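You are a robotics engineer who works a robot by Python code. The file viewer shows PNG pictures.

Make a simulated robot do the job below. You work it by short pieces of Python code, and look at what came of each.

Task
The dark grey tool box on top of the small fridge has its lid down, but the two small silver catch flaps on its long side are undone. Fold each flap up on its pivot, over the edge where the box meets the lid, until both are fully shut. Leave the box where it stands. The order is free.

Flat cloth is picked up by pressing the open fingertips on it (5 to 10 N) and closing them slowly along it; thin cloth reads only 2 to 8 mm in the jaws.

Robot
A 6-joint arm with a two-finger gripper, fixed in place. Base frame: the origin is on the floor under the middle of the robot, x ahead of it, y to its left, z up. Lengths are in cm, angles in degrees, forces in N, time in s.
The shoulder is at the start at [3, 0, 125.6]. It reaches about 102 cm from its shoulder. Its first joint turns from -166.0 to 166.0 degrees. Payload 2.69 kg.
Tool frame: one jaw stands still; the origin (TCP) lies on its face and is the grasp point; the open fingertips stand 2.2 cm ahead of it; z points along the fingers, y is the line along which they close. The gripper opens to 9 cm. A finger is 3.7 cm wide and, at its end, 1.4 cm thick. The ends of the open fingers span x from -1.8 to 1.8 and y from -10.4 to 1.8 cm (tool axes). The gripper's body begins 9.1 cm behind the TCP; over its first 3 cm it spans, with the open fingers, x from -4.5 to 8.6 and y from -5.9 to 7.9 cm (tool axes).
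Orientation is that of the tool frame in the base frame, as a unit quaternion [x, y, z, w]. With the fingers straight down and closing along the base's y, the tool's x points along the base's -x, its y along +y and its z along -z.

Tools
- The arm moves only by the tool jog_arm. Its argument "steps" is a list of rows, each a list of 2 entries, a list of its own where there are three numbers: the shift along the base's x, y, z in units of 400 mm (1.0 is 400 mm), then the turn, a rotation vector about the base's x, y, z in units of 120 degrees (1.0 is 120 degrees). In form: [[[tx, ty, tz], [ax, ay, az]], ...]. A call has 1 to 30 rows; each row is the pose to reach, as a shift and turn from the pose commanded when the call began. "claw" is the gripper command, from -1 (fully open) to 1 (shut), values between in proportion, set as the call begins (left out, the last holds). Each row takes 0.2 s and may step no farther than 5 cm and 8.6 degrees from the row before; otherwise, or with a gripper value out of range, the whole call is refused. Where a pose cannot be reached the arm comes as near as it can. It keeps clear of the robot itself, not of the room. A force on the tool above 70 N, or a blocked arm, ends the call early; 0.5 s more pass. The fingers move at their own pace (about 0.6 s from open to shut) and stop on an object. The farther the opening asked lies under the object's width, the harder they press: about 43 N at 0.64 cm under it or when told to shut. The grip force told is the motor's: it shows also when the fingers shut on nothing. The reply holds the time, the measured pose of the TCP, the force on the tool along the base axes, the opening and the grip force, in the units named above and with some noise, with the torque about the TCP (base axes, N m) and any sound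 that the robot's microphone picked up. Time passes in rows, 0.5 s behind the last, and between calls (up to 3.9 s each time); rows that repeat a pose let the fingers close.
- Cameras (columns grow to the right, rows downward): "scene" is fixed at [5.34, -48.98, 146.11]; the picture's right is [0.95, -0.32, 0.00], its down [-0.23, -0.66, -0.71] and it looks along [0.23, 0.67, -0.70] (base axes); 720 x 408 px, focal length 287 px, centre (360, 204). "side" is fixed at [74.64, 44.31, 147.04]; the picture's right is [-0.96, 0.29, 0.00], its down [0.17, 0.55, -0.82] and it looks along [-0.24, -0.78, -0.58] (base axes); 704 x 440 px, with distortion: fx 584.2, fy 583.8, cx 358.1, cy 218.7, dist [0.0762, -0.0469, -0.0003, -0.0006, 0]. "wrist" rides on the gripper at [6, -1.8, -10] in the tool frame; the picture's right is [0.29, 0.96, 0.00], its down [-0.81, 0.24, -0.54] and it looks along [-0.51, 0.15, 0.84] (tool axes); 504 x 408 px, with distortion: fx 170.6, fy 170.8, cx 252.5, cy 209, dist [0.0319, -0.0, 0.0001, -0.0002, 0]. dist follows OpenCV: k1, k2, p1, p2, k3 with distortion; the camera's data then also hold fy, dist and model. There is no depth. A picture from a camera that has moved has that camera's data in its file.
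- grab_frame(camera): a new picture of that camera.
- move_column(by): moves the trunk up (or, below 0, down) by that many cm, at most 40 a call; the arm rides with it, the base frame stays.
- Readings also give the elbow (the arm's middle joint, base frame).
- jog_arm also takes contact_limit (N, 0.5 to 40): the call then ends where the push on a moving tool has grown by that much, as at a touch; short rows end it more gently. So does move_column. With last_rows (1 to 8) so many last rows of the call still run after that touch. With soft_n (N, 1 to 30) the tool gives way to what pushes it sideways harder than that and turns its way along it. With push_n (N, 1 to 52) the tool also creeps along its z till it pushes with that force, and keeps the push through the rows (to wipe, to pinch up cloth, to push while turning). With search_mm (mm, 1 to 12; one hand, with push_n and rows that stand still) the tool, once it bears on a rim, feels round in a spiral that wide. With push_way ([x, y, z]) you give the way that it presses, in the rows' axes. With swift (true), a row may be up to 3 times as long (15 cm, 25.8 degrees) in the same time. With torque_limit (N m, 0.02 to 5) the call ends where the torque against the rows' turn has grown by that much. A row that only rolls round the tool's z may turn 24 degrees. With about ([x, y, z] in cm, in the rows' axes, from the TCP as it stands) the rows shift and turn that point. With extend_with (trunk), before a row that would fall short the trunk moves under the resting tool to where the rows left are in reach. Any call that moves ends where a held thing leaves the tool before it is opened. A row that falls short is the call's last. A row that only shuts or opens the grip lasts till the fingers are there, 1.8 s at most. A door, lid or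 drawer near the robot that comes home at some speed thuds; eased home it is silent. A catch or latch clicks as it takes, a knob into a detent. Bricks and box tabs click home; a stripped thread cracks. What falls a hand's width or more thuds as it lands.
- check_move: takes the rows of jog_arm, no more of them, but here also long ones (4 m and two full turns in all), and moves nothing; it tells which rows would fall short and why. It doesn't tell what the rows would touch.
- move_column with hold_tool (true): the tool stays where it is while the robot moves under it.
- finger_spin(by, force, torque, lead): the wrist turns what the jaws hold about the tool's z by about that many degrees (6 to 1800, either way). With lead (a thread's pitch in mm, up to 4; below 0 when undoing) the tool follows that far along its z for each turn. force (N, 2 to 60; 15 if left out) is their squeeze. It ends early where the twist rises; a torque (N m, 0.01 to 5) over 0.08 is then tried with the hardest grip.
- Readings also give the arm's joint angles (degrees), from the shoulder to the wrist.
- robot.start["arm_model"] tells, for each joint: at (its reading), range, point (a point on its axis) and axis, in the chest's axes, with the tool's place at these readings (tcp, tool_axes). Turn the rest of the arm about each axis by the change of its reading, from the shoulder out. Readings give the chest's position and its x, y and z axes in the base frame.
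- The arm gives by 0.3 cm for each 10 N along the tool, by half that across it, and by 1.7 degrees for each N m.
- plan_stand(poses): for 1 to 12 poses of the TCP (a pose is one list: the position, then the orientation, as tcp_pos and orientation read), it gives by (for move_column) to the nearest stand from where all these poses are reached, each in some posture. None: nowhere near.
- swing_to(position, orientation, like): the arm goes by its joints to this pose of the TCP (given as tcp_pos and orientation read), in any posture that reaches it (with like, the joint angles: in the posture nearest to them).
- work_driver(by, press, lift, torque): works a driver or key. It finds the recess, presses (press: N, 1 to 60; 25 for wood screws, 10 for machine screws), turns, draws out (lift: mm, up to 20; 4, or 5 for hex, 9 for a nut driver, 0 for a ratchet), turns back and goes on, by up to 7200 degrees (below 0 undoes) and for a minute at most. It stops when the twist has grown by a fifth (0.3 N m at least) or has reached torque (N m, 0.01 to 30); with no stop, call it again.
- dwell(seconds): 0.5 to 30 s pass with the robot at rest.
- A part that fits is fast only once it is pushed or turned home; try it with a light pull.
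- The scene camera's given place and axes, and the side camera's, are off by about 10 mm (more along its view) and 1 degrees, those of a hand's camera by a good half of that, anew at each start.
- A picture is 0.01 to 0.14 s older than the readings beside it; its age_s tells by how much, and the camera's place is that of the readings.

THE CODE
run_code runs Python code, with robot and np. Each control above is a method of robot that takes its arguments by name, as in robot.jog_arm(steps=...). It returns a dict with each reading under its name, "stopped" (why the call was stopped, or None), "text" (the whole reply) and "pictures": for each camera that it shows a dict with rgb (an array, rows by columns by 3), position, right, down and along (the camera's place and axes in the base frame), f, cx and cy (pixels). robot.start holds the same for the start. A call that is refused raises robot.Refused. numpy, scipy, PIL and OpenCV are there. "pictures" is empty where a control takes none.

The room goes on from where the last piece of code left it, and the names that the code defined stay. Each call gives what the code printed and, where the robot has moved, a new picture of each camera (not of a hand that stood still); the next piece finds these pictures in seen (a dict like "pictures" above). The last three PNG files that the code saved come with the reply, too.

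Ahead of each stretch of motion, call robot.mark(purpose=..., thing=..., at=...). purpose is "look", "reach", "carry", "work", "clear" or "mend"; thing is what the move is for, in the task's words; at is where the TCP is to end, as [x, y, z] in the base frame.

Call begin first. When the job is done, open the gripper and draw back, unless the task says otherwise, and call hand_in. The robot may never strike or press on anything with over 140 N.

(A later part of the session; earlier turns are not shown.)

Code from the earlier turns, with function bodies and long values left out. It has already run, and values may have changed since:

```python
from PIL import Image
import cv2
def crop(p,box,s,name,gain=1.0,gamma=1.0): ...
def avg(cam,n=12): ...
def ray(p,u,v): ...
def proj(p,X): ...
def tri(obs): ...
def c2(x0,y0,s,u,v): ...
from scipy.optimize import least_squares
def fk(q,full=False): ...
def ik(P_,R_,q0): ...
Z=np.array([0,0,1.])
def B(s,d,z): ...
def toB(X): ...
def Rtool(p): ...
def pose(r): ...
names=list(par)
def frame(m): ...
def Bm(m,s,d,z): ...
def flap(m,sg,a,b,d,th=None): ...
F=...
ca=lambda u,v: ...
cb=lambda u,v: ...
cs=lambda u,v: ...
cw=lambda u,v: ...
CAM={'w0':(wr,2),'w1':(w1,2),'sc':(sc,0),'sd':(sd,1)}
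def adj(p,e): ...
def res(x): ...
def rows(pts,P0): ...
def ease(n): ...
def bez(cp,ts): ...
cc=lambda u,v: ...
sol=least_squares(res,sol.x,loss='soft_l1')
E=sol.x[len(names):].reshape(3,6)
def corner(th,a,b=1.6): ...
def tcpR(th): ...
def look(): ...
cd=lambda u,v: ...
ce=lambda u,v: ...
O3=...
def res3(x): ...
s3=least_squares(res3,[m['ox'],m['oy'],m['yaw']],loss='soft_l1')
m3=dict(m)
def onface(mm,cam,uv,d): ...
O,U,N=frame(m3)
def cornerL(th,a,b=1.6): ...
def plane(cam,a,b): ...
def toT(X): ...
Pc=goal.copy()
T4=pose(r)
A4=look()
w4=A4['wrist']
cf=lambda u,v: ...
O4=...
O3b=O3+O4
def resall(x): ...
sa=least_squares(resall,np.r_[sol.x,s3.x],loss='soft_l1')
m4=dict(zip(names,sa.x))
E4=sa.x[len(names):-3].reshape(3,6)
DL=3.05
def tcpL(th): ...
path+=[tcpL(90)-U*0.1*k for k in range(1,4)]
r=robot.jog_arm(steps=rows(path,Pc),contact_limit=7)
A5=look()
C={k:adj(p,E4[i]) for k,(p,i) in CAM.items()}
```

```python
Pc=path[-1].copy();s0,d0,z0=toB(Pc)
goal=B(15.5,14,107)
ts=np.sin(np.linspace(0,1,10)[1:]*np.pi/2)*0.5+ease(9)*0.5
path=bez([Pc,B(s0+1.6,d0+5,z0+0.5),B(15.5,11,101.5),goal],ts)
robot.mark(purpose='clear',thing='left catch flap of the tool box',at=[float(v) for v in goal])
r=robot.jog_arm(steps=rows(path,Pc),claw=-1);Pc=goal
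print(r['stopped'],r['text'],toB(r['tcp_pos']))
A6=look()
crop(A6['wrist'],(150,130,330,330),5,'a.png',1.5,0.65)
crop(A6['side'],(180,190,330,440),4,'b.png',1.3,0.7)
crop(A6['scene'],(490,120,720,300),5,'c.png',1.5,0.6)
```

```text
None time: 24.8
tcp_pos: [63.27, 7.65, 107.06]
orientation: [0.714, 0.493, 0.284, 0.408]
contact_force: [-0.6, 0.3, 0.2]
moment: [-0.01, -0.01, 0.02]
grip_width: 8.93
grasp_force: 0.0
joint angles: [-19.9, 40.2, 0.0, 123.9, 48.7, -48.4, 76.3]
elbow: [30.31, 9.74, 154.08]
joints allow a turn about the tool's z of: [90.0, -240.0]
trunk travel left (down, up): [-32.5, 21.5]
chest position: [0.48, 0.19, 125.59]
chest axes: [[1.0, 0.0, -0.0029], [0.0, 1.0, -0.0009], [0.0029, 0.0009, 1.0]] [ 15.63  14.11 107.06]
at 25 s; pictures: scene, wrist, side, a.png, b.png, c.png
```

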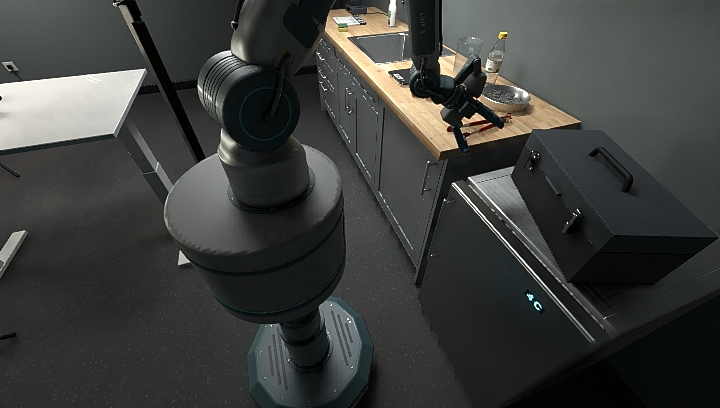

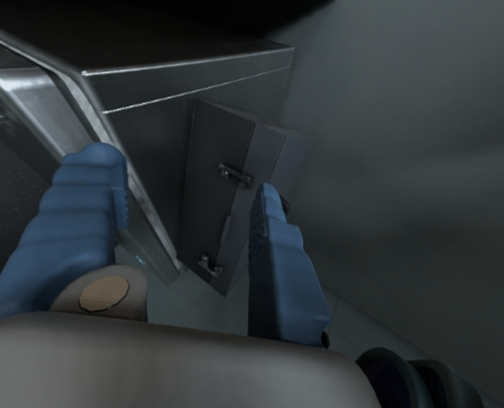

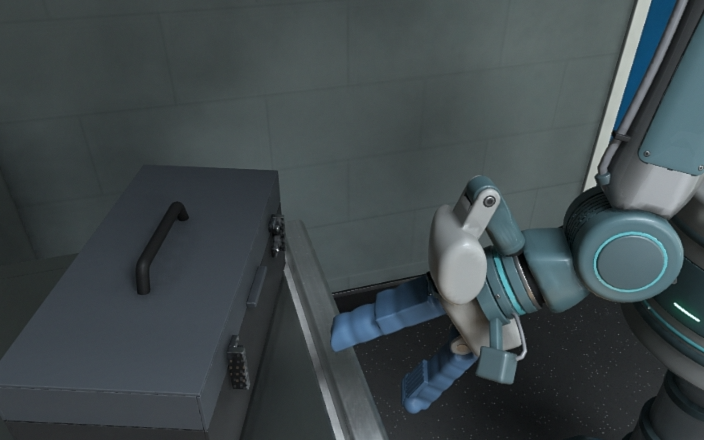

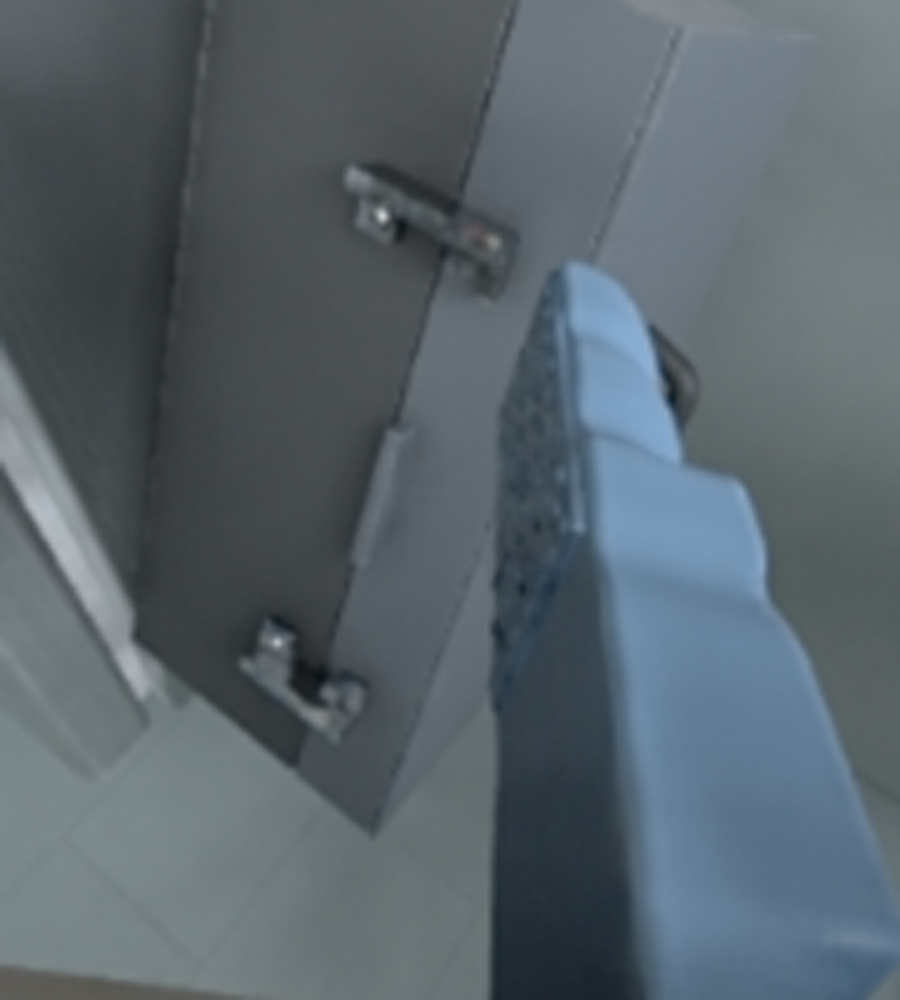

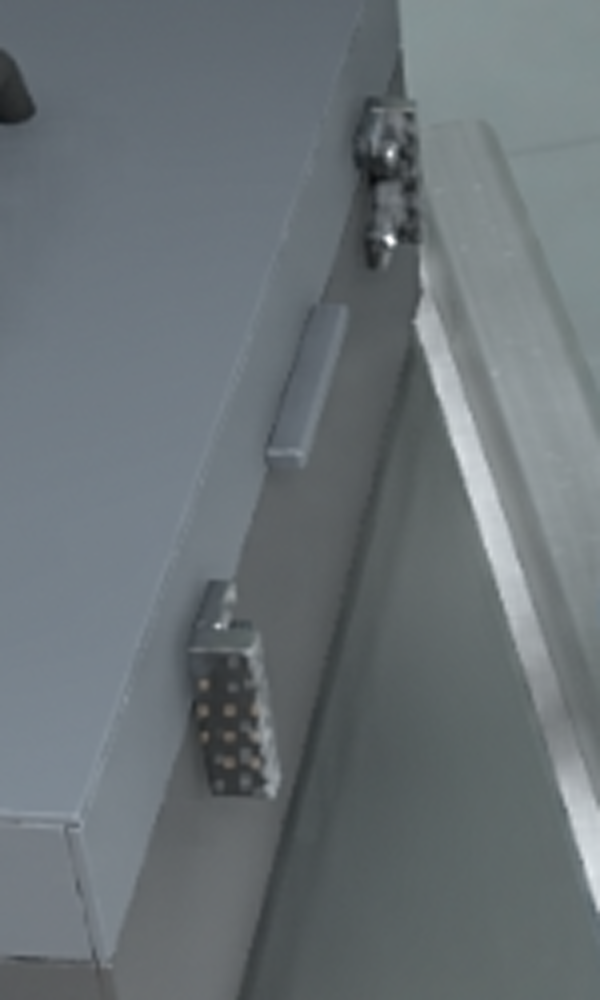

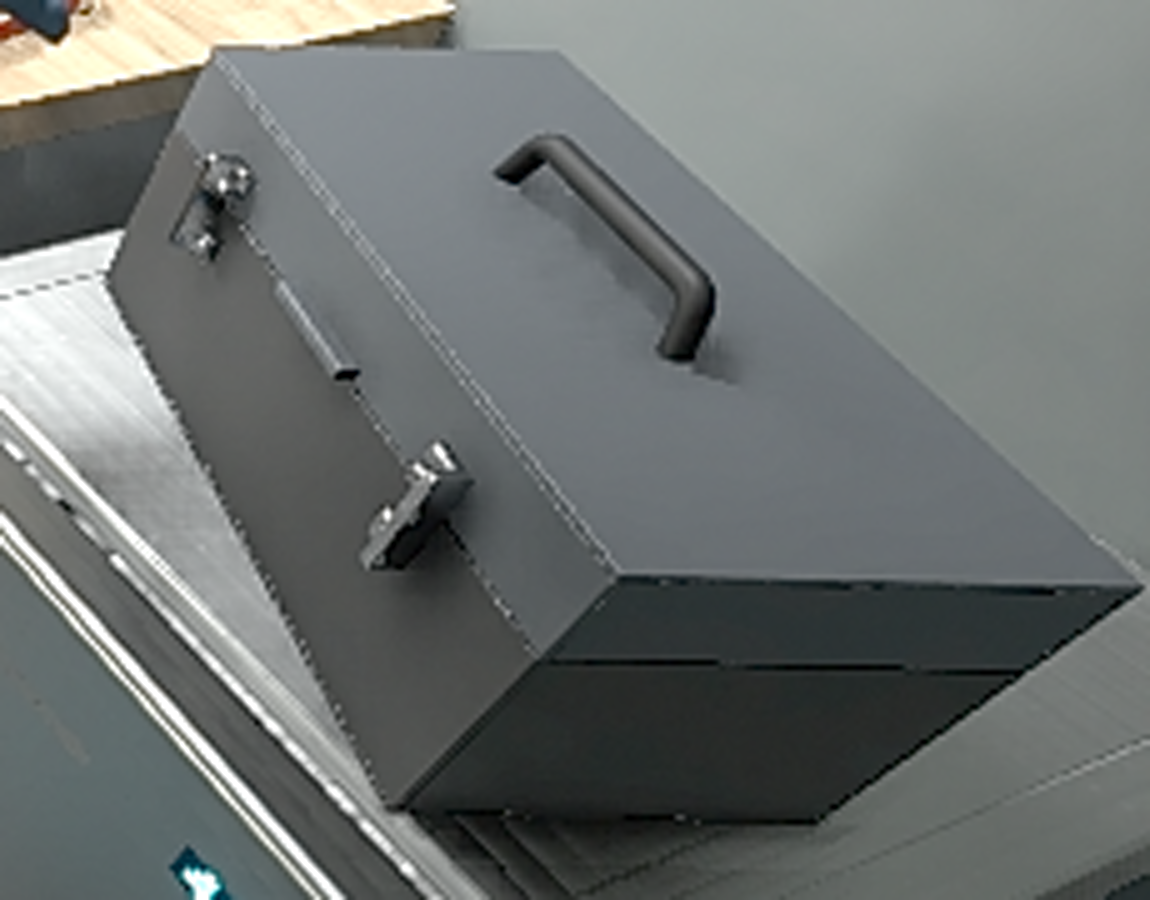

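```python
w6=adj(A6['wrist'],E4[2])
ss=np.arange(-22,22,0.035);zz=np.arange(104,90,-0.035)
SS,ZZ=np.meshgrid(ss,zz);o,u,n=frame(m4)
def rect(d):
    X=o+SS.reshape(-1,1)*u+d*n+ZZ.reshape(-1,1)*Z
    uv=(proj(w6,X)-0.5).reshape(SS.shape+(2,)).astype(np.float32)
    im=cv2.remap(w6['rgb'].astype(np.float32),uv[...,0],uv[...,1],cv2.INTER_CUBIC)
    return (np.clip(im/255*1.8,0,1)**0.7*255).astype(np.uint8)[:,::-1]
Image.fromarray(rect(2.0)).save('a.png')
cg=lambda a,b:c2(150,130,5,a,b)
for nm,a,b in [('left',cg(345,185),cg(497,268)),('right',cg(240,663),cg(338,742))]:
    pa,pb=onface(m4,w6,a,2.03),onface(m4,w6,b,2.03);print(nm,pa,pb,'lean from upright',np.degrees(np.arctan2(*(pb-pa))).round(1))
print('left fin edge, side cam',[((proj(C['sd'],flap(m4,1,a,m4['bo'],2.03,90))[0]-[180,190])*4).round().tolist() for a in (m4['a0'],m4['a1'])])
```

```text
left [11.71 94.15] [ 11.64 100.4 ] lean from upright -0.6
right [-12.49  94.  ] [-12.62 100.11] lean from upright -1.2
left fin edge, side cam [[271.0, 804.0], [249.0, 655.0]]
at 25 s; pictures: a.png
```

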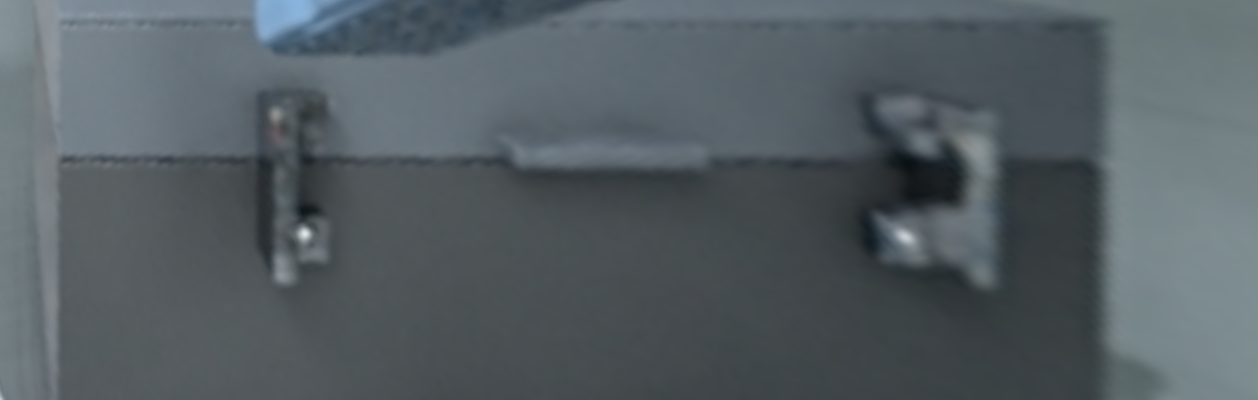

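Request:
hand_in()

```text
Handed in.
```

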